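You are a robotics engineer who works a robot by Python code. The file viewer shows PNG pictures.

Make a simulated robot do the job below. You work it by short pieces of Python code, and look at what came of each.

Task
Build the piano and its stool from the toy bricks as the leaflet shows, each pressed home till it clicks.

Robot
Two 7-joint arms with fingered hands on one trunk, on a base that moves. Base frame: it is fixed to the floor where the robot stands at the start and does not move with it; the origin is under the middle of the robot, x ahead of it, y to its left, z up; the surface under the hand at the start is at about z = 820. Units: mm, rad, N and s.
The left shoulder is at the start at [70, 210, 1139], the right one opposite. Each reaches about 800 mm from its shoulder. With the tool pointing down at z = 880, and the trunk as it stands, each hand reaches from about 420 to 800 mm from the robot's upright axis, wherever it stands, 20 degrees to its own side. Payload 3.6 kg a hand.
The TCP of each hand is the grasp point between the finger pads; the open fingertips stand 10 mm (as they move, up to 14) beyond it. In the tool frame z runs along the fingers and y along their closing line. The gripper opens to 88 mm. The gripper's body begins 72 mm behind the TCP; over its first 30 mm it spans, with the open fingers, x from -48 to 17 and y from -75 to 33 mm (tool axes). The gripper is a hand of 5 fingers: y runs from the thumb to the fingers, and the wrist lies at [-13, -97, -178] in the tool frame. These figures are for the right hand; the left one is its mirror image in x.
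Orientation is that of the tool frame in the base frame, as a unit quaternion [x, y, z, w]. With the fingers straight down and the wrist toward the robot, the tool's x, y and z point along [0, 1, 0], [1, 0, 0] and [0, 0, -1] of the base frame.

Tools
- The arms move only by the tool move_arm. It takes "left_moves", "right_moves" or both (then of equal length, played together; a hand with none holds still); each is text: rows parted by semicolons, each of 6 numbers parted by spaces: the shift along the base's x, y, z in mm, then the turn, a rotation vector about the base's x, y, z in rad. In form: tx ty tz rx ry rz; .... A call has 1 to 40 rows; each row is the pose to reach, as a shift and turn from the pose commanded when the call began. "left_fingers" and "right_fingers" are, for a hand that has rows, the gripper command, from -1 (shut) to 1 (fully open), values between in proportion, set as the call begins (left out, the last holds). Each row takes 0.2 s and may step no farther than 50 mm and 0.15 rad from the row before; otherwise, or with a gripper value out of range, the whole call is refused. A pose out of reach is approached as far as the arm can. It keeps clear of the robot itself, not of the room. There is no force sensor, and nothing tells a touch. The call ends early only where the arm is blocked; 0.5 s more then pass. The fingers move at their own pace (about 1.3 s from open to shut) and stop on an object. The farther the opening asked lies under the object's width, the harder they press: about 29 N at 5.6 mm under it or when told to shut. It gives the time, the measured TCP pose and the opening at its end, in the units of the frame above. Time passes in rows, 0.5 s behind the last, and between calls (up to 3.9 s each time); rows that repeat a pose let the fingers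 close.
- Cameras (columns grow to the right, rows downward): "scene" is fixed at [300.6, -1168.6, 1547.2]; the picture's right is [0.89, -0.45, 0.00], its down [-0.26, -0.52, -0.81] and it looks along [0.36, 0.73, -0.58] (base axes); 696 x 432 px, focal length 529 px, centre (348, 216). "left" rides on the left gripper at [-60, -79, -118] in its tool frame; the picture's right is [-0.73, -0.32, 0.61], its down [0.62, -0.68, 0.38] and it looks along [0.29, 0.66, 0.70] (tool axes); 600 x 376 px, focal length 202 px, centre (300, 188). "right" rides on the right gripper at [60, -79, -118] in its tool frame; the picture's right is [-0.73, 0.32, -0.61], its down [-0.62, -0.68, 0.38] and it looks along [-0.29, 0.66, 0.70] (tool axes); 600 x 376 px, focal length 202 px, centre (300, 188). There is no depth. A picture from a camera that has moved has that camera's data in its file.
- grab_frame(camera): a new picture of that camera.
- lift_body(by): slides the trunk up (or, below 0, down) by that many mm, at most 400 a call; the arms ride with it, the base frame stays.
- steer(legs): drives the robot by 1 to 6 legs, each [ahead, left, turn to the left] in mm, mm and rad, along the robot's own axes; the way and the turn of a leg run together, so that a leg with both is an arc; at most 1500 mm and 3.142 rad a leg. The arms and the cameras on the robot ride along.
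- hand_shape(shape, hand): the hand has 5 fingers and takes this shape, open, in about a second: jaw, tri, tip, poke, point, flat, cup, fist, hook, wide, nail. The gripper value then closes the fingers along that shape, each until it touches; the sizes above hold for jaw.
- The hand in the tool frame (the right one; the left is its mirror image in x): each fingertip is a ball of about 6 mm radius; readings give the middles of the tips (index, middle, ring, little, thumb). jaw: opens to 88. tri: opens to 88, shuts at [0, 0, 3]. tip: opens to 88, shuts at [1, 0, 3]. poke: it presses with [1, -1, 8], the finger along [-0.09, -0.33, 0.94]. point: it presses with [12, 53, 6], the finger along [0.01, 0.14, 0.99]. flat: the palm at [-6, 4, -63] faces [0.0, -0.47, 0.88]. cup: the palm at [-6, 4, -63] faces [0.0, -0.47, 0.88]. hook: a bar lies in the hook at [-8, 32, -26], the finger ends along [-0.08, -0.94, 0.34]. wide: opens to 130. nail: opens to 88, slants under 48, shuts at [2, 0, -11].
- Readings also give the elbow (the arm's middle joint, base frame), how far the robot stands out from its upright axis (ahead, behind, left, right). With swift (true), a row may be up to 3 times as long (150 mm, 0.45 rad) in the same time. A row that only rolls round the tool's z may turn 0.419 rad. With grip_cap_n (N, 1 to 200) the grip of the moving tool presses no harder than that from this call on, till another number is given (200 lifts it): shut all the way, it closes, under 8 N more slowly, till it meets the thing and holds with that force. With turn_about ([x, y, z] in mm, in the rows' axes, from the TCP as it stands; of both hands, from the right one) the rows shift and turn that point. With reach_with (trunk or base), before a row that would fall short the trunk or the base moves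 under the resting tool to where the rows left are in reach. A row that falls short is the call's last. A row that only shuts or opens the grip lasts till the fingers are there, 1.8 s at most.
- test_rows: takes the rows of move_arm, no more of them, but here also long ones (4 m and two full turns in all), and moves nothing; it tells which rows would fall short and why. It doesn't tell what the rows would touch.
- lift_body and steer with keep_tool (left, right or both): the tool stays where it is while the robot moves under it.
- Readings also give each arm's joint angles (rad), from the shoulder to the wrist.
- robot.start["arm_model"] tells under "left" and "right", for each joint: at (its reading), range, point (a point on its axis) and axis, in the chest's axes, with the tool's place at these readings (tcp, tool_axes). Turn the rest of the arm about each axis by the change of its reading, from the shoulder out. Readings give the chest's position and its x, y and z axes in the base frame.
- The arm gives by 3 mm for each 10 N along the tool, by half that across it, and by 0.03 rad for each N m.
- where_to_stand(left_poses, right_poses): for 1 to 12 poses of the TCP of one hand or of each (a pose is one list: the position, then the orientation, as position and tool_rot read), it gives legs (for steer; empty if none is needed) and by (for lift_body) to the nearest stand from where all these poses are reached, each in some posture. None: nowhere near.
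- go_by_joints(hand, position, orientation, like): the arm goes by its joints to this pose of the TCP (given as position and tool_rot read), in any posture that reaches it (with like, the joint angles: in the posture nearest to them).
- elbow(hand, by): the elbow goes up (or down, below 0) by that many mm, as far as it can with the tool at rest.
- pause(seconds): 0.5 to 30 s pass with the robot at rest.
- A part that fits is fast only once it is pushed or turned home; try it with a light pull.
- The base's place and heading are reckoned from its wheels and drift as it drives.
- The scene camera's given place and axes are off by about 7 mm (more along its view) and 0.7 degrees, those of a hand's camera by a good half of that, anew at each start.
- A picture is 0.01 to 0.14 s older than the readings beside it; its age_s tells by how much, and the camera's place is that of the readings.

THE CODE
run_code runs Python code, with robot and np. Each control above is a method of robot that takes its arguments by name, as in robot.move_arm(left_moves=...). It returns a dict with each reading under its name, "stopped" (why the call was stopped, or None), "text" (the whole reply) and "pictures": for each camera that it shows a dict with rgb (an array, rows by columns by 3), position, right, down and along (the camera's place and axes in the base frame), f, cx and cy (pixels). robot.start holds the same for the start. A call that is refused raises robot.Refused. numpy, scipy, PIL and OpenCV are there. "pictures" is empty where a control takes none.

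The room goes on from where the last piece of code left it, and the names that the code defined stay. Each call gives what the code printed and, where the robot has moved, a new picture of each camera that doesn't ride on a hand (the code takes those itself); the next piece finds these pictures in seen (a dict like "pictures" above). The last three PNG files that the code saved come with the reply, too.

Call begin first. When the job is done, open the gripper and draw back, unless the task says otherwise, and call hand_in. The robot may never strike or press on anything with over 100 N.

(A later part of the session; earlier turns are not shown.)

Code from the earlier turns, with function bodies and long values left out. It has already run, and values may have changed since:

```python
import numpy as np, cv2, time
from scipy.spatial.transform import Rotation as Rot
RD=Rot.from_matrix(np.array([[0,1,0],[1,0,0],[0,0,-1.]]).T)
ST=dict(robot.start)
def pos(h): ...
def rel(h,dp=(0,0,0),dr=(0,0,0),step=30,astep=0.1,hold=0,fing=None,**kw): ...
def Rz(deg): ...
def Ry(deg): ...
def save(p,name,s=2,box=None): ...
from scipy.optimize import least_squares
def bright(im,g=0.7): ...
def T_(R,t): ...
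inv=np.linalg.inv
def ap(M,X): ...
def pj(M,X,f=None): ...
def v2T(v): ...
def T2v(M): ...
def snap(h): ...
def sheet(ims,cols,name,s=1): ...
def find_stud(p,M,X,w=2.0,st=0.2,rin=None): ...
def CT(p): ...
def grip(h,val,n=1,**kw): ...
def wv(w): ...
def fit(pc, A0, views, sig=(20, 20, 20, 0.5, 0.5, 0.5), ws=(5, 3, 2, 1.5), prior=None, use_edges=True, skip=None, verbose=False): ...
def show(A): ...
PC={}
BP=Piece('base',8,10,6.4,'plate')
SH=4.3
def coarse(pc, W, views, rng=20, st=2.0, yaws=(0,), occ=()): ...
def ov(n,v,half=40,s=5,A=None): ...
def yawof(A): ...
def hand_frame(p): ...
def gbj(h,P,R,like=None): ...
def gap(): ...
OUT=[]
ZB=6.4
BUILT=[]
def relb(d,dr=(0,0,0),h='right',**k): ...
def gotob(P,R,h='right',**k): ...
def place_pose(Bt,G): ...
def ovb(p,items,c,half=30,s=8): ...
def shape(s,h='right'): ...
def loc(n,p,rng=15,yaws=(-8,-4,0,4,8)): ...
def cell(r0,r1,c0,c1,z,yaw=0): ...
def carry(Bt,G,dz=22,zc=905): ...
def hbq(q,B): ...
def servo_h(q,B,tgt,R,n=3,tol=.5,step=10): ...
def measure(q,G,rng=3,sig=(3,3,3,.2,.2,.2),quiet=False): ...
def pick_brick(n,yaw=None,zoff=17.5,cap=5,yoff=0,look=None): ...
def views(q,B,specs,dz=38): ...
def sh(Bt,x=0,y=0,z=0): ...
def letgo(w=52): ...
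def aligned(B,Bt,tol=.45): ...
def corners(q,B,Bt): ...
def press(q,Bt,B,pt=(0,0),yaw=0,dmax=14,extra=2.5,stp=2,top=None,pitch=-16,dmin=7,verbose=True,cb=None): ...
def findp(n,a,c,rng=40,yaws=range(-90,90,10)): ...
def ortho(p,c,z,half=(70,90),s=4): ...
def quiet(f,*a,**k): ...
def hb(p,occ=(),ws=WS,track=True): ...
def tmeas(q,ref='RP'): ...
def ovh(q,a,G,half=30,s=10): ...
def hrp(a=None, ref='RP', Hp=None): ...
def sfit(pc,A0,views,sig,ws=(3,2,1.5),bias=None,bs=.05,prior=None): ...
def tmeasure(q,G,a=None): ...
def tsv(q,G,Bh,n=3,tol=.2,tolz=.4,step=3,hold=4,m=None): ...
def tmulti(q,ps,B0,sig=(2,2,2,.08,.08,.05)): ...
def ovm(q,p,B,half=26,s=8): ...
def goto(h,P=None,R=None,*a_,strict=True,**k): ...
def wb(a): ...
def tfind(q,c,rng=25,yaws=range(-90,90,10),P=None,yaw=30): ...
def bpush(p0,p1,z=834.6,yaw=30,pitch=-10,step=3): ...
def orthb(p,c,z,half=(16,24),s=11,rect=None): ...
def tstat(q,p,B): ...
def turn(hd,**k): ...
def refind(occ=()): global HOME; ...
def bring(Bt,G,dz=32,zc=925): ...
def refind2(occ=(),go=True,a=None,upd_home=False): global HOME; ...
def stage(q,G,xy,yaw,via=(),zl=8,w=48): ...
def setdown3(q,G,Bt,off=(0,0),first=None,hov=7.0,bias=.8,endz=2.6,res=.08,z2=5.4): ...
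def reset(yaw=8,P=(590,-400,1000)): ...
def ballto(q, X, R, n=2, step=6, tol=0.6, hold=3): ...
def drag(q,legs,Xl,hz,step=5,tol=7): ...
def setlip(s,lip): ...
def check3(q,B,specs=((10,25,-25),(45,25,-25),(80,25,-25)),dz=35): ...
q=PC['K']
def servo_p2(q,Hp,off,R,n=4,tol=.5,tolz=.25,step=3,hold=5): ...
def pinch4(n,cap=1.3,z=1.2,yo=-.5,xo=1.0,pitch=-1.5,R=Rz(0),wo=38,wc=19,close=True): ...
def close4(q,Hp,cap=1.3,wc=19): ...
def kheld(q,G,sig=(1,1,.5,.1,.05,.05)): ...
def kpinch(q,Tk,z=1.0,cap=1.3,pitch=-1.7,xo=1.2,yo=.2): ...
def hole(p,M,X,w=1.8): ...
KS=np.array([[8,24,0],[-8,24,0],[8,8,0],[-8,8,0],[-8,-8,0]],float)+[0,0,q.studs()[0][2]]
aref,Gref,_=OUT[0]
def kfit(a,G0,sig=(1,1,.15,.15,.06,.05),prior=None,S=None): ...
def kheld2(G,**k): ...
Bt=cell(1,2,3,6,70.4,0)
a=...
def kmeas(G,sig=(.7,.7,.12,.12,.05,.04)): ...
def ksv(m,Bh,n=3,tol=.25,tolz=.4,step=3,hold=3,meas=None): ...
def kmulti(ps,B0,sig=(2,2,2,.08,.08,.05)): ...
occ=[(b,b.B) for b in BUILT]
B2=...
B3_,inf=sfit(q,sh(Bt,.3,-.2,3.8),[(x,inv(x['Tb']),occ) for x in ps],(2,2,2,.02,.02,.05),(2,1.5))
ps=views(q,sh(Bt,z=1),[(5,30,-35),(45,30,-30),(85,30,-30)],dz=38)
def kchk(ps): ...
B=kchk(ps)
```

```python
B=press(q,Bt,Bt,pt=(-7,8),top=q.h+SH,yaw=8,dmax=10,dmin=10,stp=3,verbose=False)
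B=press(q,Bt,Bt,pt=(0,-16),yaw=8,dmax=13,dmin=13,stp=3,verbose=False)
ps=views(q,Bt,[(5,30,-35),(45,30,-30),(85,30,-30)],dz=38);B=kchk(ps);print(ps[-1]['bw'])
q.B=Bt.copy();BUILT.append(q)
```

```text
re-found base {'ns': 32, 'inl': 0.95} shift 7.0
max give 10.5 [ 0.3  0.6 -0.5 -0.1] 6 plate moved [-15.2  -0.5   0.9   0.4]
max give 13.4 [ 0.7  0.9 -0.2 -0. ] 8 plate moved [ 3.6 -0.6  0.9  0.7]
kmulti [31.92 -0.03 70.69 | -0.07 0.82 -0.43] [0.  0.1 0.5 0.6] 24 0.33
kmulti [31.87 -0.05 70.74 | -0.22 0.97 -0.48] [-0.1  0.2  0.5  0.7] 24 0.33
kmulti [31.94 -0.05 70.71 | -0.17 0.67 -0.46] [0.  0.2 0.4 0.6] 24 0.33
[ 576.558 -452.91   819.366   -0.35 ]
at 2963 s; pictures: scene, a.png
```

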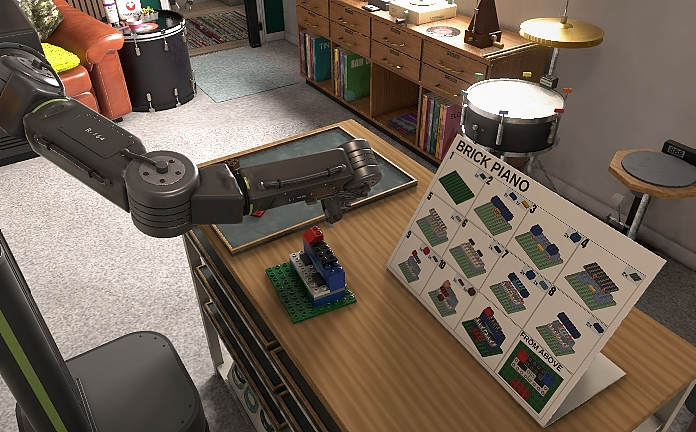

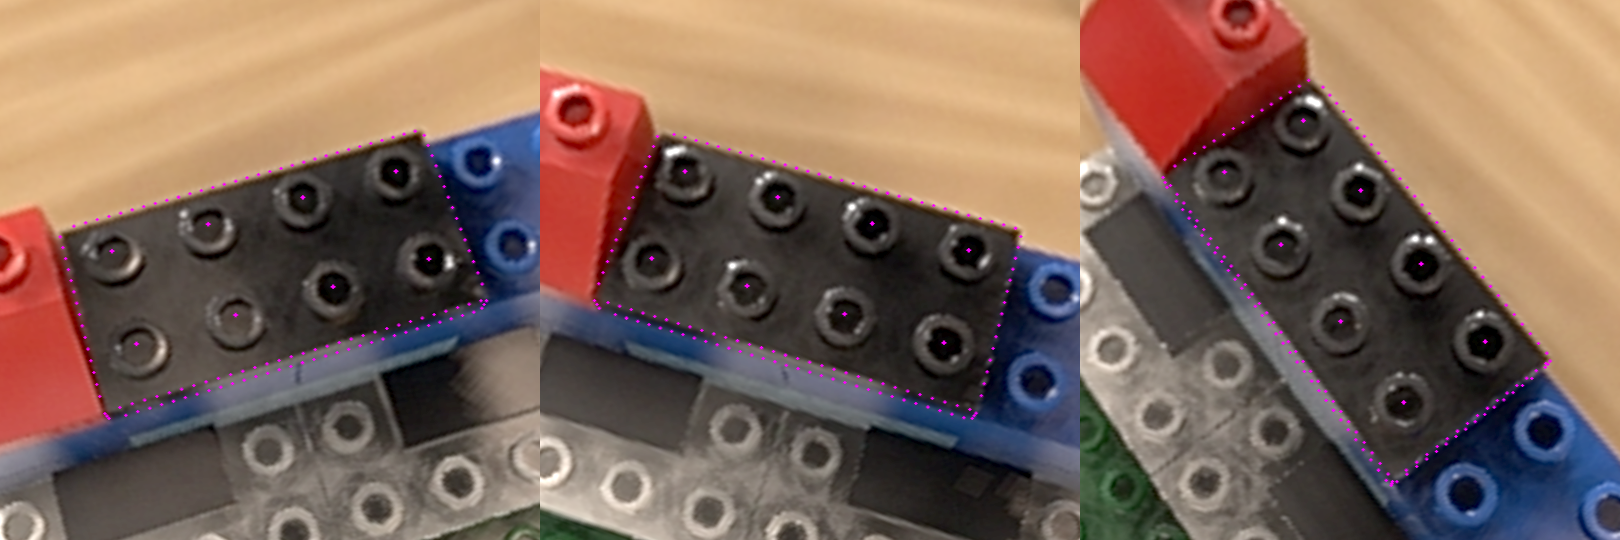

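```python
def prof(p,y=1.,s=9):
    xs=np.arange(-5,75,1/s);zs=np.arange(75,-8,-1/s);X,Z=np.meshgrid(xs,zs);uv=pj(inv(CT(p))@hand_frame(p),np.stack([X,0*X+y,Z],-1)).astype(np.float32)
    im=bright(cv2.remap(p['rgb'],uv[...,0],uv[...,1],cv2.INTER_CUBIC)).copy()
    for x in range(0,75,10):
        for z in range(0,75,10):cv2.circle(im,(int((x+5)*s),int((75-z)*s)),2,(255,0,255),-1)
    t=p['tips'][0];cv2.circle(im,(int((t[1]+5)*s),int((75+t[2])*s)),int(6.1*s),(0,255,0),1);return im
sheet([prof(a),prof(aref)],2,'a.png');print(a['tips'],aref['tips'])
```

```text
[[  0.8  18.  -10. ]
 [ -8.1  -3.1 -42.2]
 [-21.4  -5.9 -48. ]
 [-31.2  -7.1 -52.7]
 [  1.5 -21.2 -11.2]] [[  1.3  23.9 -10.5]
 [ -8.   -3.5 -39.9]
 [-20.9  -6.3 -46.3]
 [-29.5  -7.1 -52.1]
 [  0.6 -25.7 -11.1]]
at 2963 s; pictures: a.png
```

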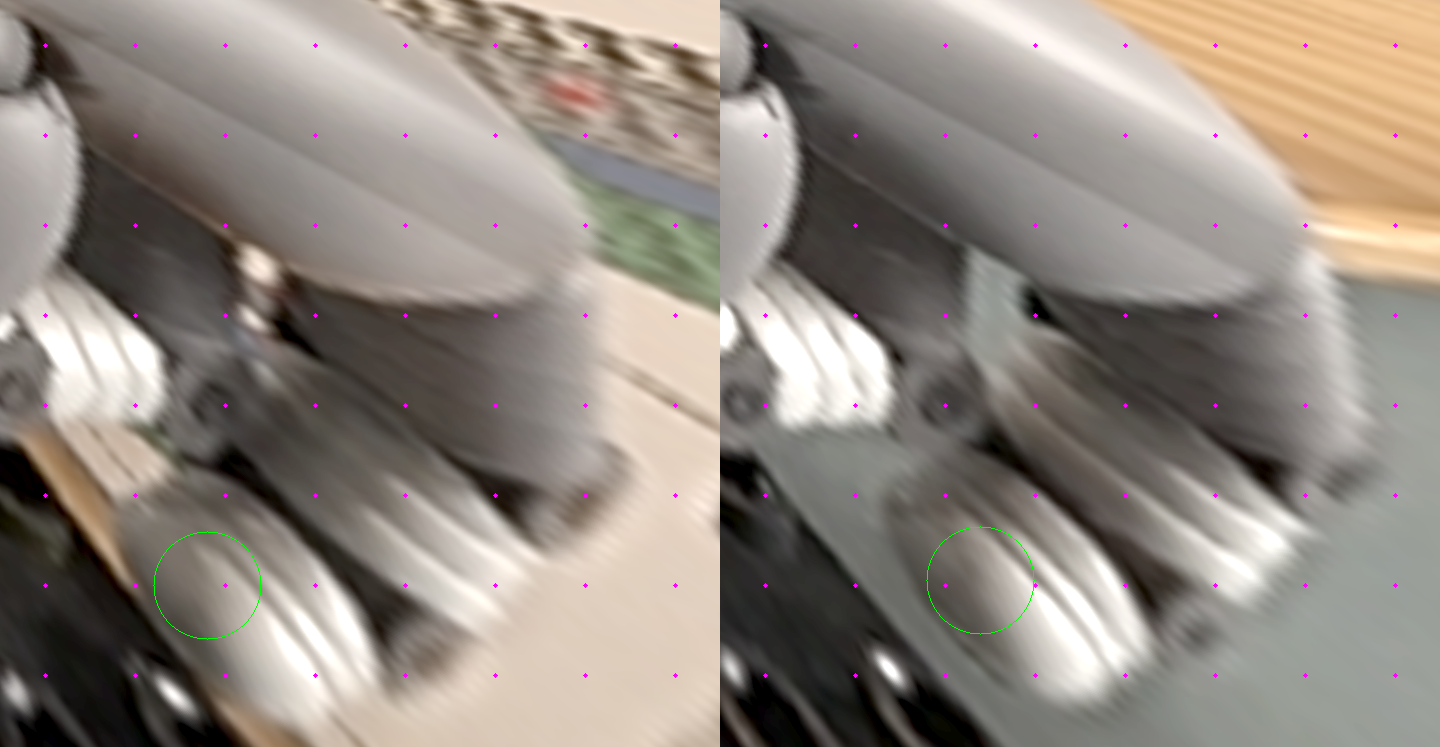

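```python
goto('right',[600,-330,975],Rz(30)*RD,step=30,astep=.14)
shape('tri');grip('right',wv(46),2,grip_cap_n=5)
q=PC['BR'];print(show(q.W),goto('right',[568,40,890],Rz(46)*RD,test=True)[:300].split('right fingertips')[0],pos('left'))
goto('right',[585,30,925],Rz(46)*RD,step=40,astep=.14,hold=1);a=snap('right');loc('BR',a,16);print(ST['right_joint angles'])
save(ortho(a,(570,40),836.5,(60,60),3),'b.png');sheet([ov('BR',a,40,7)],1,'a.png')
```

```text
[567.58 32.51 828.00 | 0.00 0.00 45.00] every row is in reach
 [ 559.   298.5 1180. ]
BR [566.82 40.11 825.54 | 0.03 0.01 46.08] sc 0.64 156 4 0.93 [0.185 0.103 0.515]
[0.948, 0.456, -1.201, 1.881, 0.681, -1.244, 0.632]
at 2970 s; pictures: scene, b.png, a.png
```

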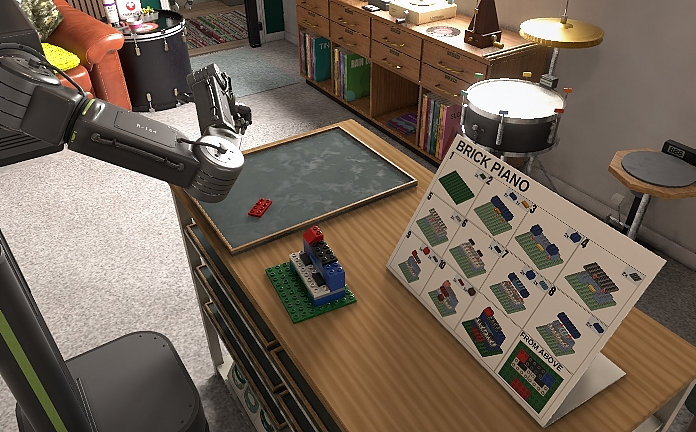

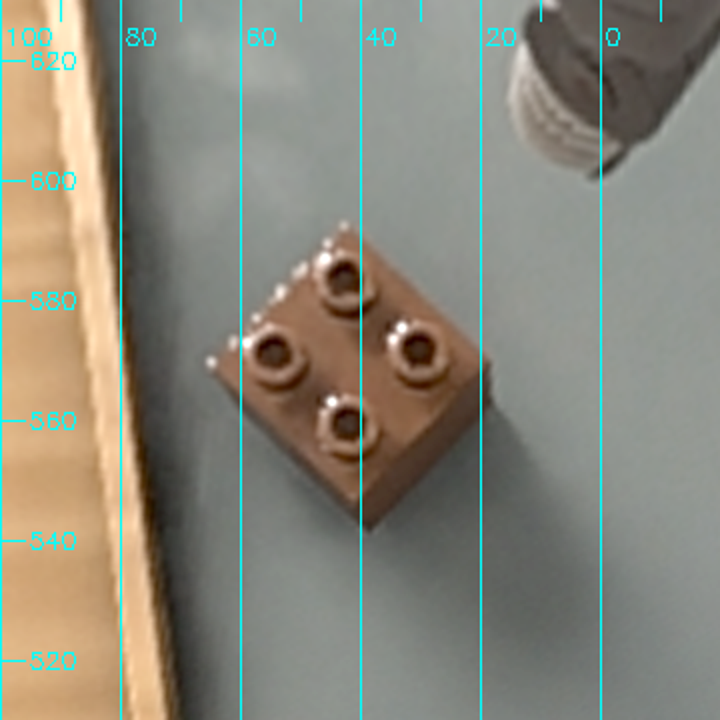

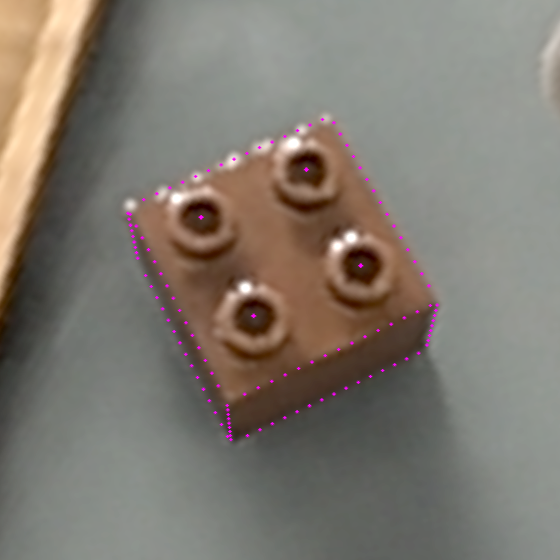

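```python
q,G=pick_brick('BR',zoff=17.0);print(gap(),ST['right_fingertips'],ST['right_joint angles'])
Bt=cell(6,7,4,5,ZB,90)
P,R=place_pose(sh(Bt,z=20),G);t=goto('right',ap(BP.W,P),Rot.from_matrix(BP.W[:3,:3])*R*RD,test=True);print(t[:300])
if t.startswith('every') and gap()>24:
    carry(Bt,G,dz=22,zc=895);m=measure(q,G);G=m[1];print(ST['right_joint angles'])
    sheet([ovb(m[0],[(b,b.B,(255,255,0)) for b in BUILT]+[(q,m[3],(255,0,255))],np.array([-30,0,30.]),70,5)],1,'b.png')
```

```text
BR [567.40 41.06 825.76 | -0.01 -0.05 46.11] sc 0.65 135 4 0.97 [0.201 0.144 0.431]
BR [567.39 41.04 825.76 | -0.01 -0.05 46.12] sc 0.68 136 4 0.97 [0.199 0.144 0.434]
BR [568.27 41.00 825.86 | -0.10 0.03 46.41] sc 0.56 107 4 0.95 [0.243 0.154 0.383]
BR [567.31 39.90 824.64 | 0.02 -0.02 46.27] sc 0.56 97 3 0.94 [0.296 0.165 0.435]
BR [567.75 41.17 826.24 | 0.03 -0.01 46.44] sc 0.49 99 3 0.95 [0.3   0.171 0.451]
hand in piece [0.08 0.40 16.38 | 0.01 -0.08 -0.22]
shut 2976.8 29.1 26.9 [-0.92 -0.24 -15.91 | 0.38 0.24 1.07] 2 0.99 [ 18.4  19.4 -21.5] [3.3 3.2 1.1]
up8 2977.7 29.1 26.9 [-0.99 -0.23 -15.84 | 0.26 0.14 1.11] 2 1.0 [ 18.4  19.4 -21.5] [3.3 3.2 1.1]
26.9 [[7.7, 18.4, 3.3], [-6.5, 19.4, 3.2], [-21.5, -4.9, -53.3], [-30.5, -4.3, -58.2], [0.3, -21.5, 1.1]] [0.883, 0.433, -1.351, 1.785, 0.548, -1.082, 0.703]
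every row is in reach
right fingertips at the last pose, as now bent (base frame): [[519.0, -432.0, 858.0], [534.0, -433.0, 858.0], [547.0, -457.0, 914.0], [557.0, -457.0, 919.0], [526.0, -473.0, 859.0]]
OFF TARGET [ 0.358  1.964 -3.938] None [0.712, 1.499, -1.227, 1.492, 2.295, -1.072, -1.791] 03, 1.0]]
t 2984.8 gap 27.6 G [-1.86 -0.22 -15.26 | -1.75 0.64 -0.53] 2 0.93  B [-50.01 2.08 25.79 | -2.04 0.69 88.22] 21 0.95 [ 576.1 -452.8  819.2   -0.2]
[0.712, 1.499, -1.227, 1.492, 2.295, -1.072, -1.791]
at 2985 s; pictures: scene, a.png, b.png
```

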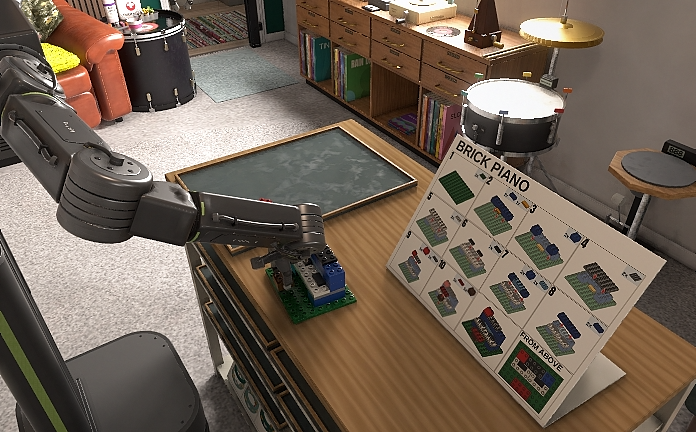

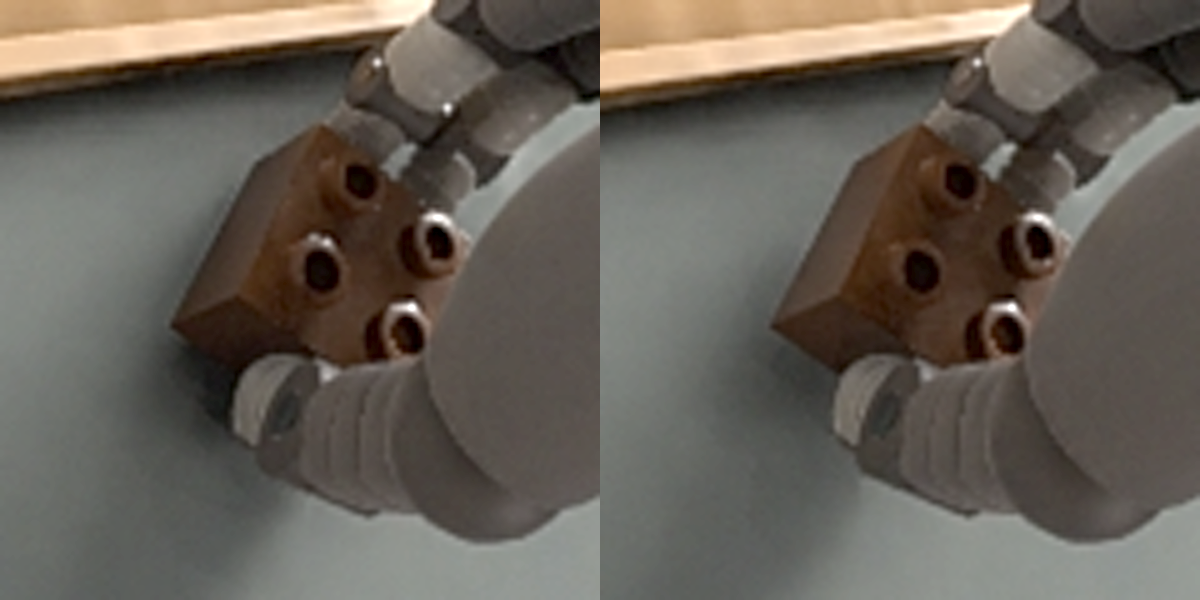

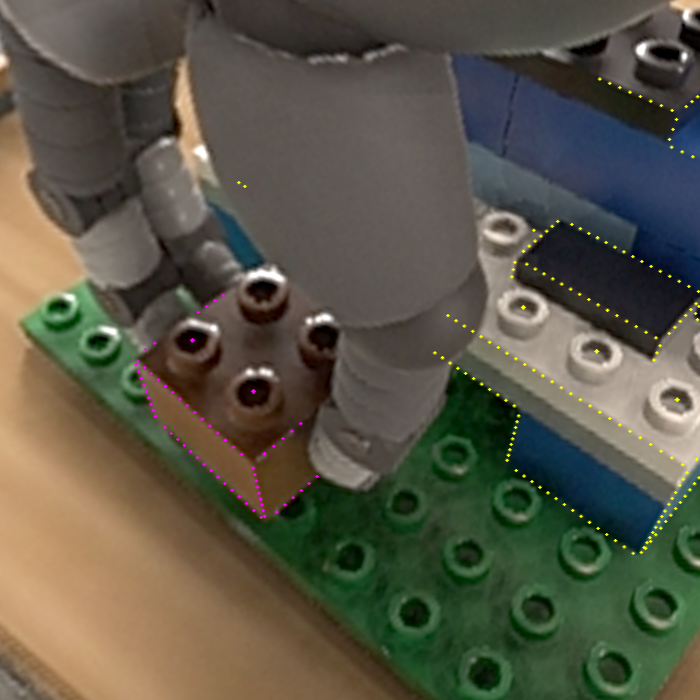

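```python
t=np.array(ST['right_fingertips']);xc=((t[0,1]+t[1,1])/2+t[4,1])/2-.2;print(xc,t[[0,1,4]])
p_=m[0];C=inv(CT(p_))@hand_frame(p_)
G0=T_(Rz(.3),[xc,-.25,-15.7]);G,inf=fit(q,G0,[(p_,C,[])],sig=(.25,1,.6,.015,.015,.03),ws=(2,1.5));print(show(G),inf)
p,B=setdown3(q,G,Bt,first=m[0],z2=5.8,bias=0);print(show(B),gap())
letgo(46);relb([0,0,15],step=8)
B=check3(q,sh(Bt,z=3.3),specs=((90,20,-15),(55,10,-15),(110,25,-10)),dz=62);print(aligned(B,Bt))
```

```text
-0.95 [[  7.2  19.6   4.2]
 [ -6.5  19.4   3.2]
 [  0.4 -21.    2.7]]
[-1.19 -0.42 -16.06 | -1.46 0.26 -0.28] {'ne': 88, 'ns': 2, 'inl': 0.96, 'sd': array([0.201, 0.121, 0.299, 0.293, 0.368, 0.234]), 'cost': np.float64(14.137133957301852)}
  sv 1 [-47.62 0.59 14.92 | -0.04 0.11 89.81] [ 577.1 -452.   819.6   -0.2]
  slip [-0.01 -0.03 0.19 | 0.10 -0.36 0.72] 2
re-found base {'ns': 20, 'inl': 0.89} shift 0.5
  sv 1 [-48.23 1.03 12.69 | 0.02 -0.08 90.16] [ 576.2 -453.3  819.    -0.3]
  sv 2 [-47.92 -0.27 12.01 | 0.08 -0.10 90.01] [ 576.2 -452.6  820.4   -0.1]
  down [-48.07 0.42 10.89 | -0.20 0.12 89.81] slip [-0.6 -0.5 -0.2] lag 0.1 [ 576.7 -453.7  820.     0.1]
  down [-48.34 0.50 10.38 | -0.02 -0.11 90.00] slip [-0.1 -0.1  0.1] lag 0.8 [ 575.4 -452.6  820.8   -0.1]
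  down [-48.20 0.68 8.52 | -0.00 -0.10 89.97] slip [-0.1 -0.1  0.1] lag 0.1 [ 576.6 -452.7  819.4   -0.1]
[-48.08 0.61 8.63 | 0.17 -0.13 90.96] 27.5
check [-49.06 -0.66 10.33 | -0.25 -0.55 91.50] [4.  4.1 3.7 3.8] 12 0.94 [ 576.2 -453.3  818.6   -0.1]
False
at 2998 s; pictures: scene, a.png
```

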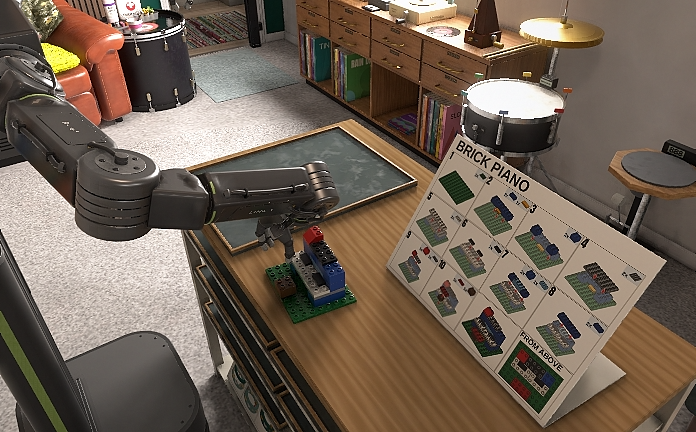

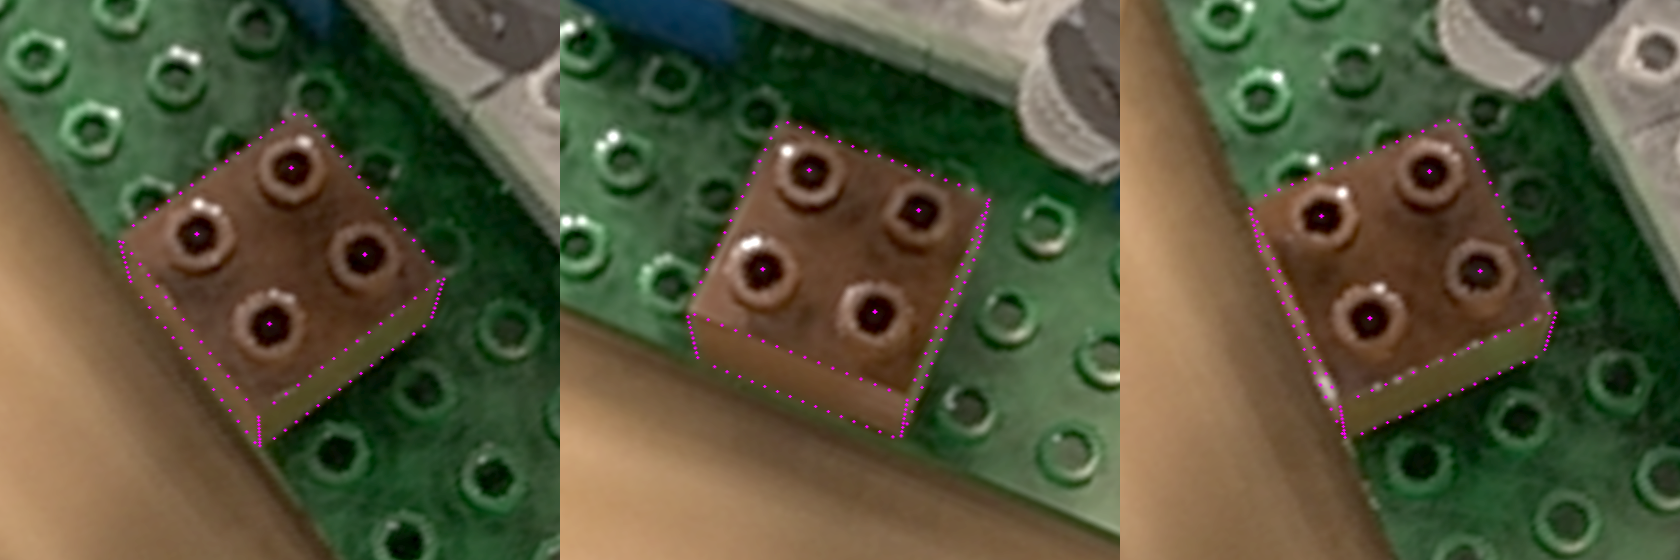

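```python
B0=B.copy();B0=T_(Rz(yawof(B0)),np.r_[B0[:2,3],ZB+4.1])
Hn=B0@inv(T_(Rz(0),[-1.2,0,-16.5]));R=Rot.from_matrix(Hn[:3,:3])
gotob(Hn[:3,3]+[0,0,45],R,step=20,astep=.12,fing=wv(44));gotob(Hn[:3,3]+[0,0,12],R,step=8,hold=1)
p,H=servo_h(q,B0,Hn[:3,3],R,n=3,tol=.5,step=4);G=inv(H)@B0;C=inv(CT(p))@hand_frame(p)
G1,inf=fit(q,G,[(p,C,[])],sig=(2,2,.02,.002,.002,.05),ws=(2,1.5));print('before',show(G),'own',show(G1));Dk=inv(G1)@G
grip('right',-1,3,grip_cap_n=4);rel('right',[0,0,.01],hold=2);p,H=hbq(q,B0);C=inv(CT(p))@hand_frame(p)
G2,inf=fit(q,inv(H)@B0,[(p,C,[])],sig=(2,2,.05,.02,.02,.05),ws=(3,2,1.5));G=G2@Dk;print('closed',show(G),'B',show(H@G),gap(),p['bw'].round(1))
sheet([ovh(q,p,G,40,8)],1,'a.png')
```

```text
re-found base {'ns': 17, 'inl': 0.88} shift 0.7
before [-1.27 -0.17 -16.07 | -0.07 -0.16 0.11] own [-1.31 -0.48 -16.07 | -0.12 -0.17 -0.50]
re-found base {'ns': 18, 'inl': 0.88} shift 0.6
closed [-2.72 -0.91 -15.96 | -1.25 -0.59 0.71] B [-48.24 -2.08 10.49 | -1.23 -0.38 92.11] 27.1 [ 575.9 -453.4  820.2   -0.1]
at 3005 s; pictures: scene, a.png
```

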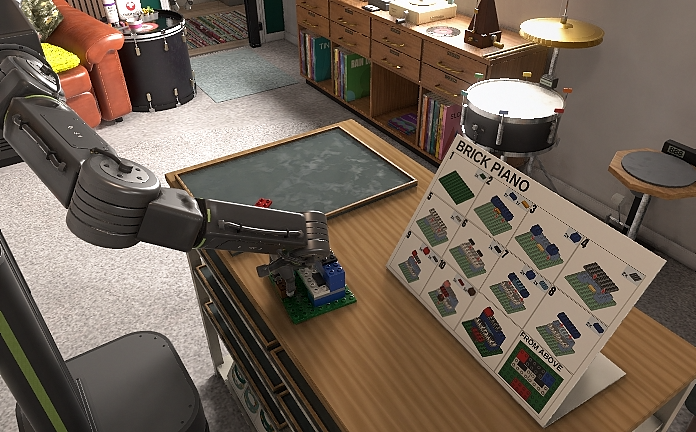

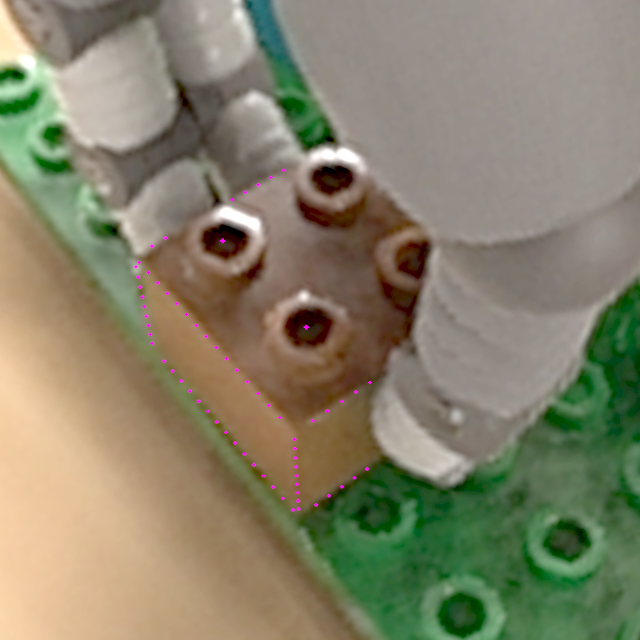

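```python
def bmeas(G):
    p=snap('right');C=inv(CT(p))@hand_frame(p);G2,inf=fit(q,G@inv(Dk),[(p,C,[])],sig=(.4,.4,.08,.015,.015,.02),ws=(2,1.5));G2=G2@Dk
    H=quiet(hb,p,occ=[(q,C@G2)]);B=H@G2;print('t %.1f gap %.1f G'%(ST['clock'],gap()),show(G2),inf['ns'],inf['inl'],' B',show(B),p['inf']['ns'],p['inf']['inl'],p['bw'].round(1));return p,G2,H,B
relb([0,0,1.5],step=1,hold=2);m=bmeas(G)
m=ksv(m,sh(Bt,z=5.5),n=5,tol=.3,tolz=.7,step=1.5,hold=3,meas=bmeas)
for i in range(4):
    B=m[3];dz=B[2,3]-Bt[2,3]
    if dz<3.5:break
    e=Bt[:3,3]-B[:3,3];k=.6 if dz>4.6 else 0
    relb([e[0]*k,e[1]*k,-min(1.0,dz-3.0)],step=1,hold=2);m=bmeas(m[1])
letgo(44);relb([0,0,15],step=8)
B=check3(q,sh(Bt,z=3.3),specs=((90,20,-15),(55,10,-15),(110,25,-10)),dz=62);print(aligned(B,Bt))
```

```text
t 3005.9 gap 27.1 G [-2.68 -0.91 -15.98 | -1.30 -0.53 0.67] 2 0.96  B [-48.57 -2.88 11.73 | -1.29 -0.43 92.13] 18 0.88 [ 577.4 -451.9  818.9   -0.2]
t 3007.2 gap 27.1 G [-2.62 -0.65 -16.00 | -0.76 -0.64 1.09] 2 0.97  B [-47.72 0.32 10.75 | 0.67 0.27 90.24] 18 0.82 [ 576.4 -453.6  819.9    0.1]
t 3008.5 gap 28.6 G [-2.53 -0.47 -16.02 | -0.74 -0.16 0.42] 2 0.96  B [-48.25 -0.39 12.62 | 0.28 0.06 89.42] 20 0.9 [ 576.5 -452.8  819.3   -0.2]
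t 3009.3 gap 28.8 G [-2.58 -0.65 -16.03 | -0.70 0.48 1.07] 2 0.95  B [-47.52 -0.31 11.16 | 0.08 1.16 90.14] 17 0.81 [ 577.5 -452.3  821.2    0.2]
t 3010.2 gap 28.8 G [-2.57 -0.64 -16.04 | -0.66 0.52 1.20] 2 0.97  B [-48.14 0.57 12.14 | 0.04 -0.11 90.65] 19 0.87 [ 576.4 -451.9  820.    -0.1]
t 3011.1 gap 28.3 G [-2.61 -0.63 -16.06 | -0.66 0.60 1.20] 2 0.95  B [-48.12 0.77 12.25 | 0.14 -0.00 90.17] 19 0.9 [ 576.9 -454.1  820.3   -0.1]
t 3012.1 gap 27.2 G [-3.02 -0.60 -16.08 | -0.69 0.47 1.03] 2 0.98  B [-48.44 -0.53 10.96 | 0.14 -0.14 89.92] 19 0.87 [ 576.5 -453.   820.1   -0.1]
t 3012.8 gap 27.2 G [-3.08 -0.59 -16.10 | -0.57 0.52 0.83] 2 0.97  B [-48.09 -0.43 10.34 | 0.17 -0.04 89.74] 19 0.85 [ 575.9 -452.7  819.5   -0.1]
t 3013.5 gap 27.2 G [-3.02 -0.66 -16.12 | -0.88 0.50 1.25] 2 0.97  B [-47.81 0.24 9.79 | -0.13 -0.08 90.02] 19 0.89 [ 575.8 -453.   819.5    0.1]
check [-48.04 0.10 10.08 | 0.24 -0.50 90.02] [3.9 3.8 3.6 3.5] 12 0.91 [ 576.6 -452.9  819.3   -0.1]
True
at 3023 s; pictures: scene, a.png
```

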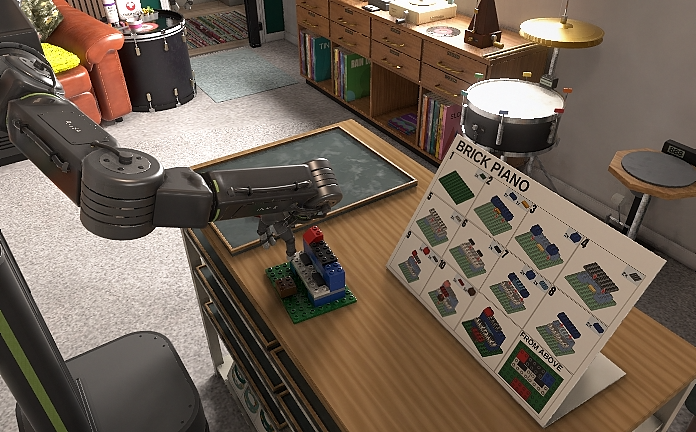

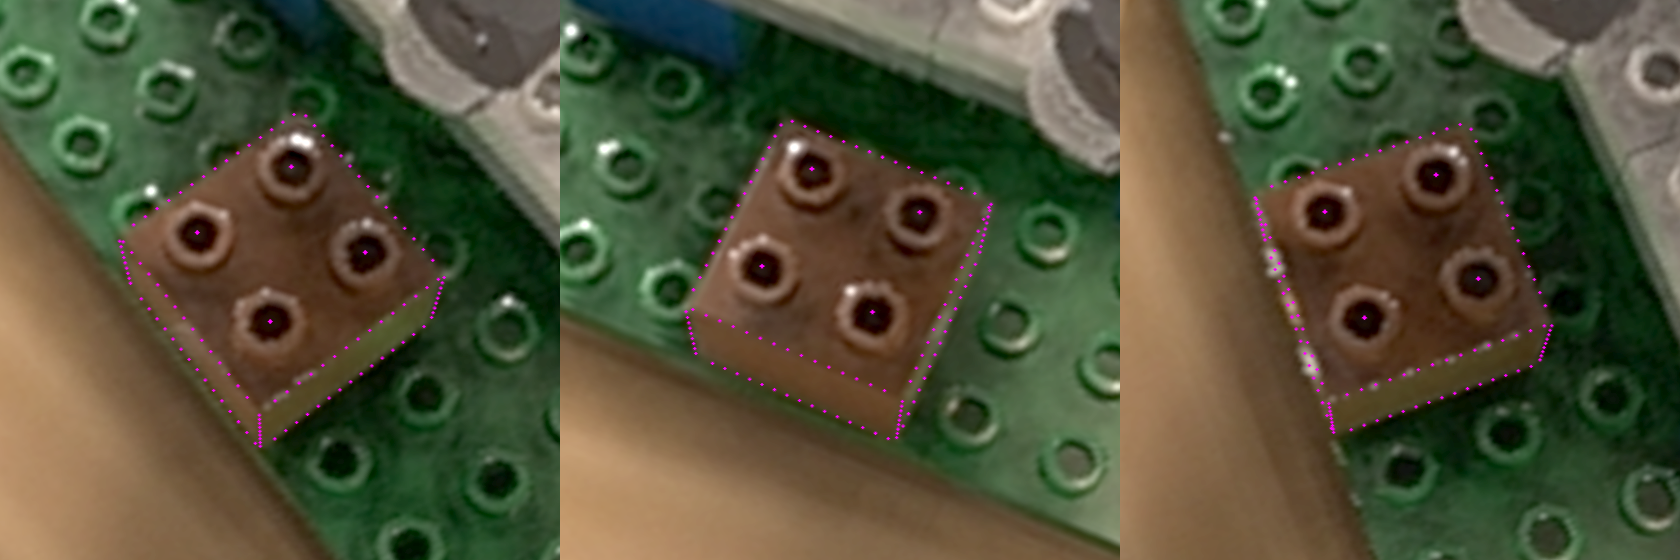

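```python
gotob([-55,0,110],Rz(25),step=20,astep=.14);print(ST['right_joint angles'])
B=press(q,Bt,B,pt=(0,0),yaw=25,dmax=12,dmin=11,stp=2.5);print(ST['right_joint angles'])
relb([0,0,35],step=10)
B=check3(q,B,specs=((55,10,-15),(90,20,-15),(110,25,-10)),dz=62)
```

```text
[0.422, 1.925, -1.084, 2.04, 1.833, -0.225, -0.291]
cmd 6.5 give 0.4 ball [-47.2  -0.9  35.6] [3.7 3.6 3.9 3.9] 1 0.96 
cmd 9.0 give 2.2 ball [-47.9  -0.3  33.4] [3.3 2.8 4.1 3.7] 1 0.95 
cmd 11.5 give 3.4 ball [-46.7   1.2  33.5] [3.4 0.5 4.7 1.8] 1 0.97 
cmd 14.0 give 4.4 ball [-47.6   0.2  30.8] [0.2 0.3 0.7 0.8] 1 0.97 
cmd 16.5 give 7.0 ball [-47.6   0.4  32.1] [0.4 0.8 0.9 1.2] 2 0.9 
cmd 19.0 give 9.4 ball [-47.9   0.2  32.1] [0.4 0.7 0.8 1. ] 1 0.94 
cmd 21.5 give 11.3 ball [-48.3   0.2  31.4] [0.1 0.2 0.6 0.7] 1 0.95 
cmd 22.4 give 11.8 ball [-47.   -0.9  31.2] [0.5 1.  0.9 1.3] 1 0.92 
cmd 23.2 give 12.7 ball [-47.1  -0.9  31.4] [0.4 0.8 0.8 1.2] 1 0.92 
max give 12.7 [ 0.2 -0.   0.8  0.6] 4 plate moved [ 0.8 -1.7 -0.4  0. ]
[1.698, 1.881, -2.344, 1.897, 2.487, -0.143, -1.3]
check [-48.25 0.18 6.23 | 0.74 -0.09 90.14] [ 0.1 -0.4  0.  -0.4] 12 0.93 [ 577.  -453.4  819.9    0.1]
at 3054 s; pictures: scene, a.png
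```

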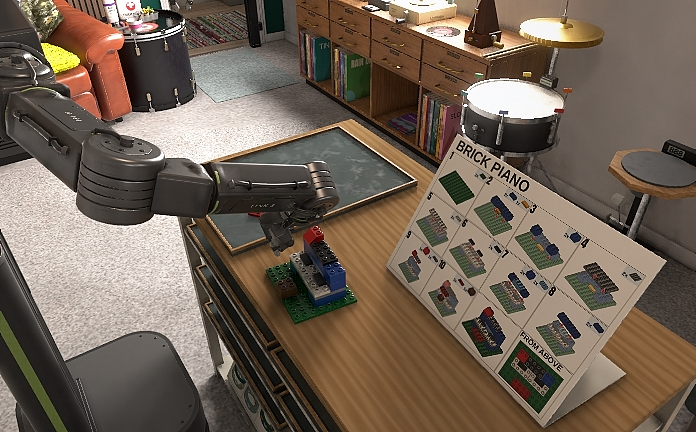

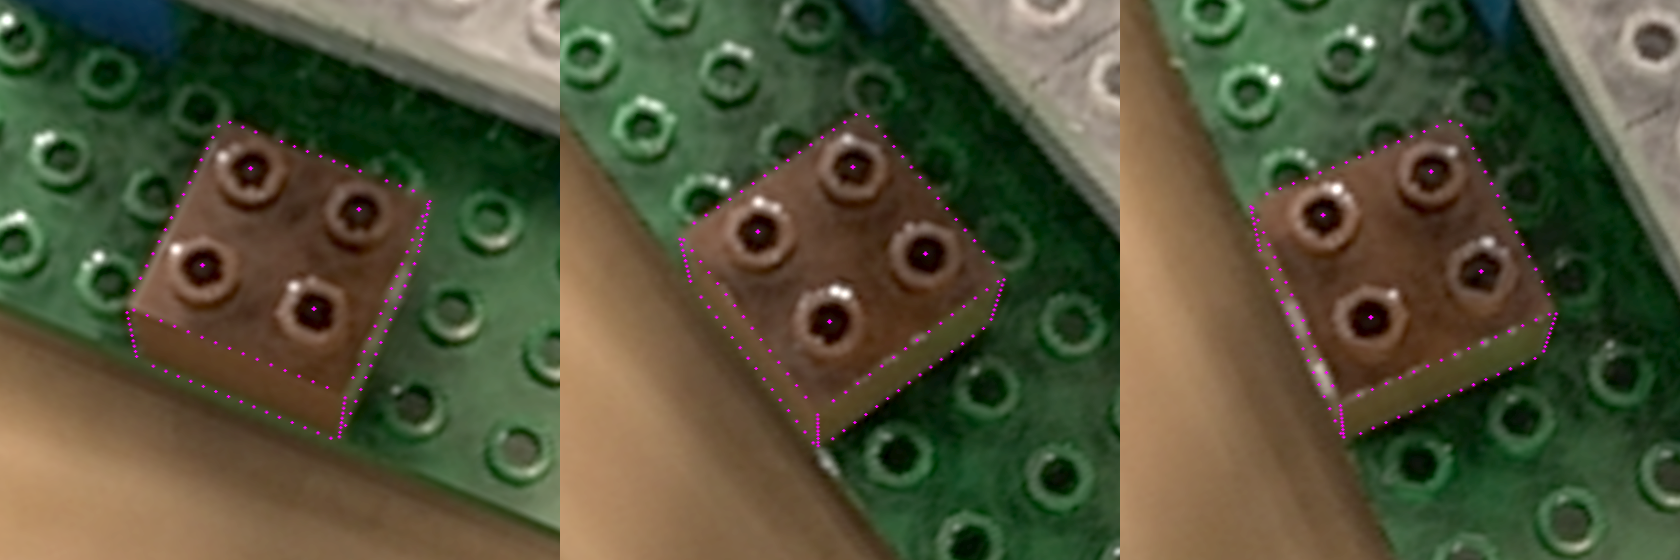

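```python
q.B=Bt.copy();BUILT.append(q)
goto('right',[545,-400,960],step=25);goto('right',[570,-260,965],Rz(40)*RD,step=30,astep=.14)
gbj('right',[590,-200,965],Rz(25)*Ry(-10)*RD,[1.0,1.1,-1.3,2.0,.8,-.9,.7]);print(ST['right_joint angles'])
q=PC['RP'];goto('right',[590,-185,880],step=20,hold=1);a=snap('right');loc('RP',a,8)
p0=ap(q.W,[-26,-25,0])[:2];p1=ap(q.W,[16,-12,0])[:2];OUT.clear()
bpush(p0,p1,z=834.3,yaw=25)
goto('right',[610,-195,880],Rz(20)*RD,step=20,astep=.12,hold=1);a=snap('right');findp('RP',a,(590,-185),26,range(-50,40,8));OUT.clear()
sheet([ov('RP',a,45,7)],1,'a.png')
```

```text
[1.026, 1.262, -1.321, 2.306, 0.602, -0.93, 1.0]
RP [574.72 -169.03 825.82 | 0.20 -0.05 -45.02] sc 0.88 177 8 0.95 [0.123 0.117 0.276]
[ 541.5 -166.7  836.5]
[ 579.5 -188.   836.3]
RP [603.27 -180.11 824.41 | -0.10 -0.03 -11.17] sc 0.90 156 8 0.94 [0.149 0.058 0.288]
at 3070 s; pictures: scene, a.png
```

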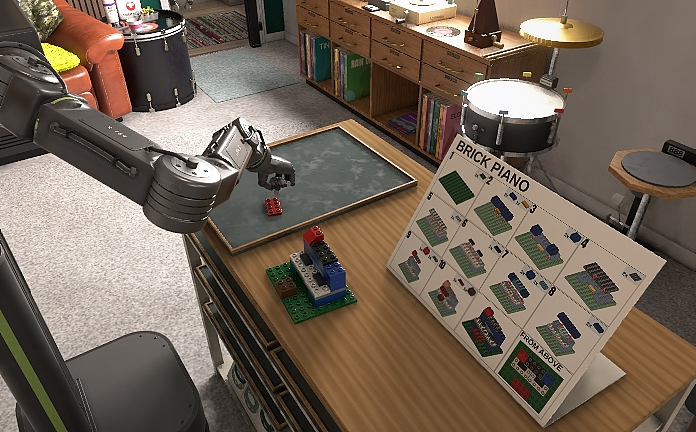

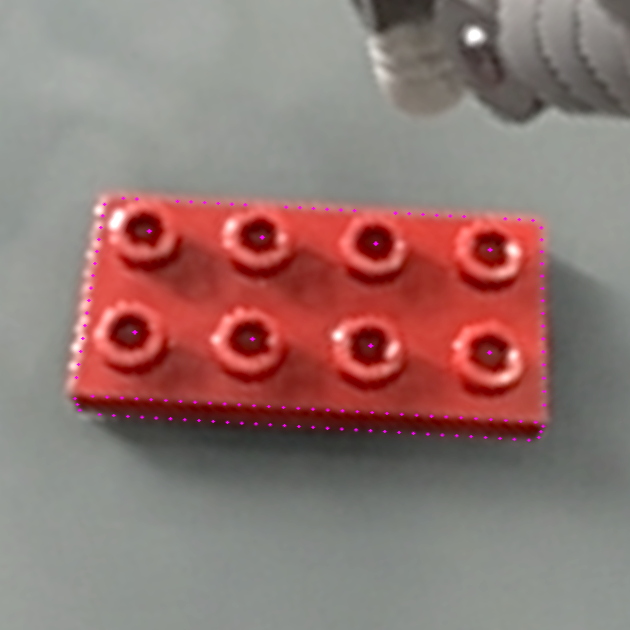

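```python
def rfit(a,G0,sig=(3,3,3,.004,.004,.1),prior=None,S=None,ws=(2.4,1.6)):
    C=inv(CT(a))@hand_frame(a);A=G0.copy();Pr=G0 if prior is None else prior;sig=np.array(sig,float);S=KS if S is None else S
    for w in ws:
        M=C@A;XX=[];UU=[]
        for X in S:
            uv,s=find_stud(a,M,X,w,w/7)
            if uv is not None and s>4:XX.append(X);UU.append(uv)
        if len(XX)<2:return A,dict(ns=len(XX),res=9,sd=np.zeros(6))
        XX=np.array(XX);UU=np.array(UU)
        def f(v):
            r=(pj(C@A@v2T(v),XX)-UU).ravel()/.15;return np.r_[np.sign(r)*np.sqrt(2*np.log1p(r**2/2)),T2v(inv(Pr)@A@v2T(v))/sig]
        o=least_squares(f,np.zeros(6),x_scale=[1,1,1,.03,.03,.03]);A=A@v2T(o.x)
    return A,dict(ns=len(XX),res=round(float(np.sqrt(((pj(C@A,XX)-UU)**2).mean())),2),sd=(np.sqrt(np.diag(inv(o.jac.T@o.jac)))*[1,1,1,57,57,57]).round(2))
goto('right',[605,-182,885],Rz(-5)*RD,step=15,astep=.14);shape('nail');grip('right',wv(38),2)
LOG=[]
def rown():
    a=snap('right');Hw=hand_frame(a);W=T_(Rz(yawof(q.W)),q.W[:3,3]);A,sc=coarse(q,W,[(a,inv(CT(a)))],4,1.,(0,));G,inf=rfit(a,inv(Hw)@A);q.W=Hw@G;Hp=inv(G)
    LOG.append((Hp[2,3],q.W[2,3]));print('   ',show(Hp),inf['ns'],inf['res'],inf['sd'][2],'plate z %.1f'%q.W[2,3]);return a,Hp
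q.W[2,3]=826.8;yw=yawof(q.W);Rh=Ry(-1.7)
# high views with all 8 studs give the floor height in the readings' frame
zs=[]
for d in [(28,-42,32),(32,-38,24),(25,-45,18),(30,-40,14)]:
    goto('right',ap(T_(Rz(yw),q.W[:3,3]),d)*[1,1,0]+[0,0,826.8+d[2]],Rz(yw)*Rh*RD,step=12,astep=.1,hold=3);a,Hr,inf=hrp();zs.append(q.W[2,3]);print(show(q.W),inf['ns'])
print(np.mean(zs))
goto('right',np.r_[q.W[:2,3],845],Rz(yw)*Rh*RD,step=10,hold=3)
for z in (8,5,4,3.5):
    a,Hp=rown();d=np.array([1.2,.2,z])-Hp[:3,3];rel('right',q.W[:3,:3]@d,step=3,hold=4)
a,Hp=rown();print(ST['right_joint angles']);sheet([ovh(q,a,inv(Hp),42,9)],1,'a.png')
```

```text
[601.86 -179.25 827.36 | 0.02 -0.01 -11.44] 8
[601.76 -179.54 827.77 | 0.02 0.01 -11.48] 8
[602.02 -179.15 826.79 | -0.01 0.00 -11.29] 8
[601.90 -180.55 827.89 | 0.00 -0.02 -11.32] 8
827.4515864868646
    [-0.05 -1.12 17.86 | 0.15 -1.65 -0.25] 5 0.05 0.47 plate z 827.4
    [2.10 -0.07 7.92 | 0.08 -1.59 0.08] 5 0.08 0.45 plate z 827.3
    [0.48 -0.21 3.61 | 0.05 -1.70 -0.07] 5 0.07 0.39 plate z 826.1
    [1.11 0.48 5.23 | 0.21 -1.58 0.11] 5 0.05 0.39 plate z 826.5
    [2.72 -0.25 3.43 | 0.12 -1.67 -0.12] 5 0.04 0.37 plate z 827.7
[0.857, 0.85, -1.429, 1.981, 0.291, -1.379, 1.623]
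at 3086 s; pictures: scene, a.png
```

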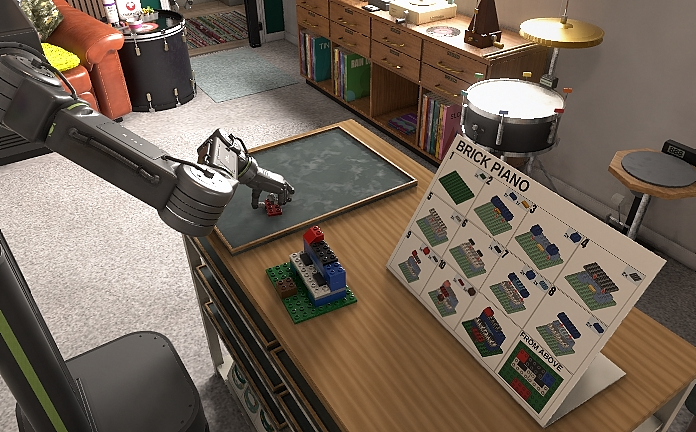

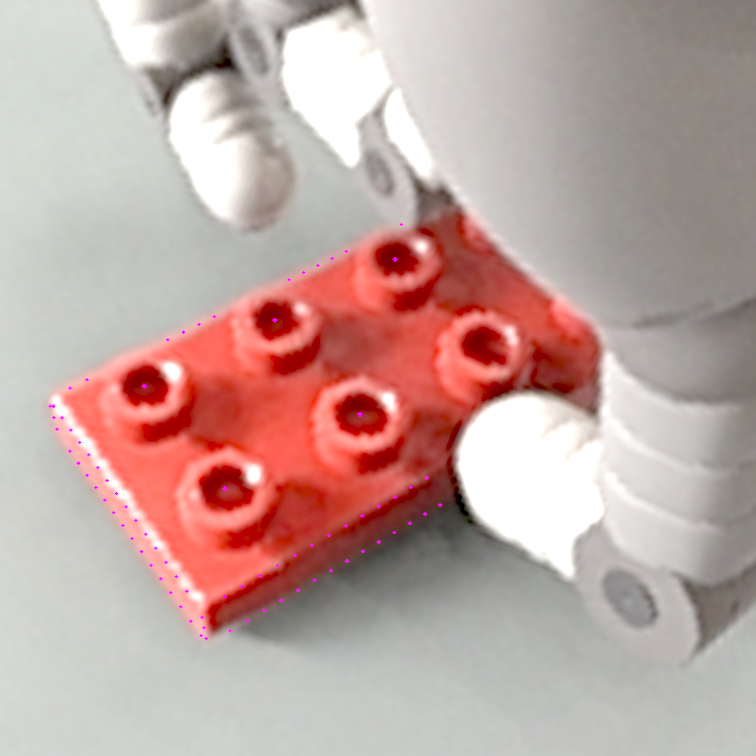

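```python
tgt=np.array([1.2,.6,1.15])
for i in range(8):
    d=tgt-Hp[:3,3]
    if np.hypot(d[0],d[1])<.7 and abs(d[2])<.3:break
    rel('right',q.W[:3,:3]@d*(.7 if np.linalg.norm(d)<1.5 else .85),step=1.5,hold=5);a,Hp=rown()
def rheld(G,sig=(1,1,.2,.15,.06,.05)):
    a=snap('right');G2,inf=rfit(a,G,sig);ok=inf['ns']>=4 and inf['res']<.35 and gap()>24
    print('t %.1f gap %.1f G'%(ST['clock'],gap()),show(G2),inf['ns'],inf['res'],ST['right_fingertips'][0],ST['right_fingertips'][4],'' if ok else 'LOST?');return ok,G2,a
if abs(Hp[2,3]-tgt[2])<.45:
    grip('right',wv(19),2,grip_cap_n=1.3)
    for i in range(3):rel('right',[0,0,.01],hold=2)
    ok,G,a=rheld(inv(Hp),(2,2,.5,.02,.02,.05))
    if ok:rel('right',[0,0,6],step=1.5,hold=1);ok,G,a=rheld(G)
    if ok:rel('right',[20,-20,1],[0,0,.15],step=8,astep=.05);ok,G,a=rheld(G)
    if ok:rel('right',[-30,-20,0],step=10);ok,G,a=rheld(G)
    sheet([ovh(q,a,G,42,9)],1,'a.png');print(pos('right'),ST['right_joint angles'])
```

```text
[0.48 0.69 1.41 | 0.17 -1.62 -0.01] 5 0.08 0.39 plate z 826.6
    [1.68 0.72 1.33 | 0.12 -1.71 0.04] 5 0.03 0.36 plate z 826.2
t 3092.1 gap 26.8 G [-2.17 -0.44 -0.98 | 0.09 2.18 -0.24] 5 0.04 [0.9, 18.7, -10.2] [1.1, -21.1, -12.2] 
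t 3093.3 gap 26.8 G [-2.39 -0.58 -1.05 | -1.07 3.20 -0.63] 5 0.04 [0.9, 18.7, -10.2] [1.1, -21.1, -12.2] 
t 3094.7 gap 22.4 G [-2.39 -0.58 -1.05 | -1.07 3.20 -0.63] 1 9 [2.4, 16.2, -10.1] [1.4, -19.2, -11.4] LOST?
[ 622.9 -198.2  836. ] [0.888, 0.929, -1.426, 1.95, 0.344, -1.194, 1.454]
at 3095 s; pictures: scene, a.png
```

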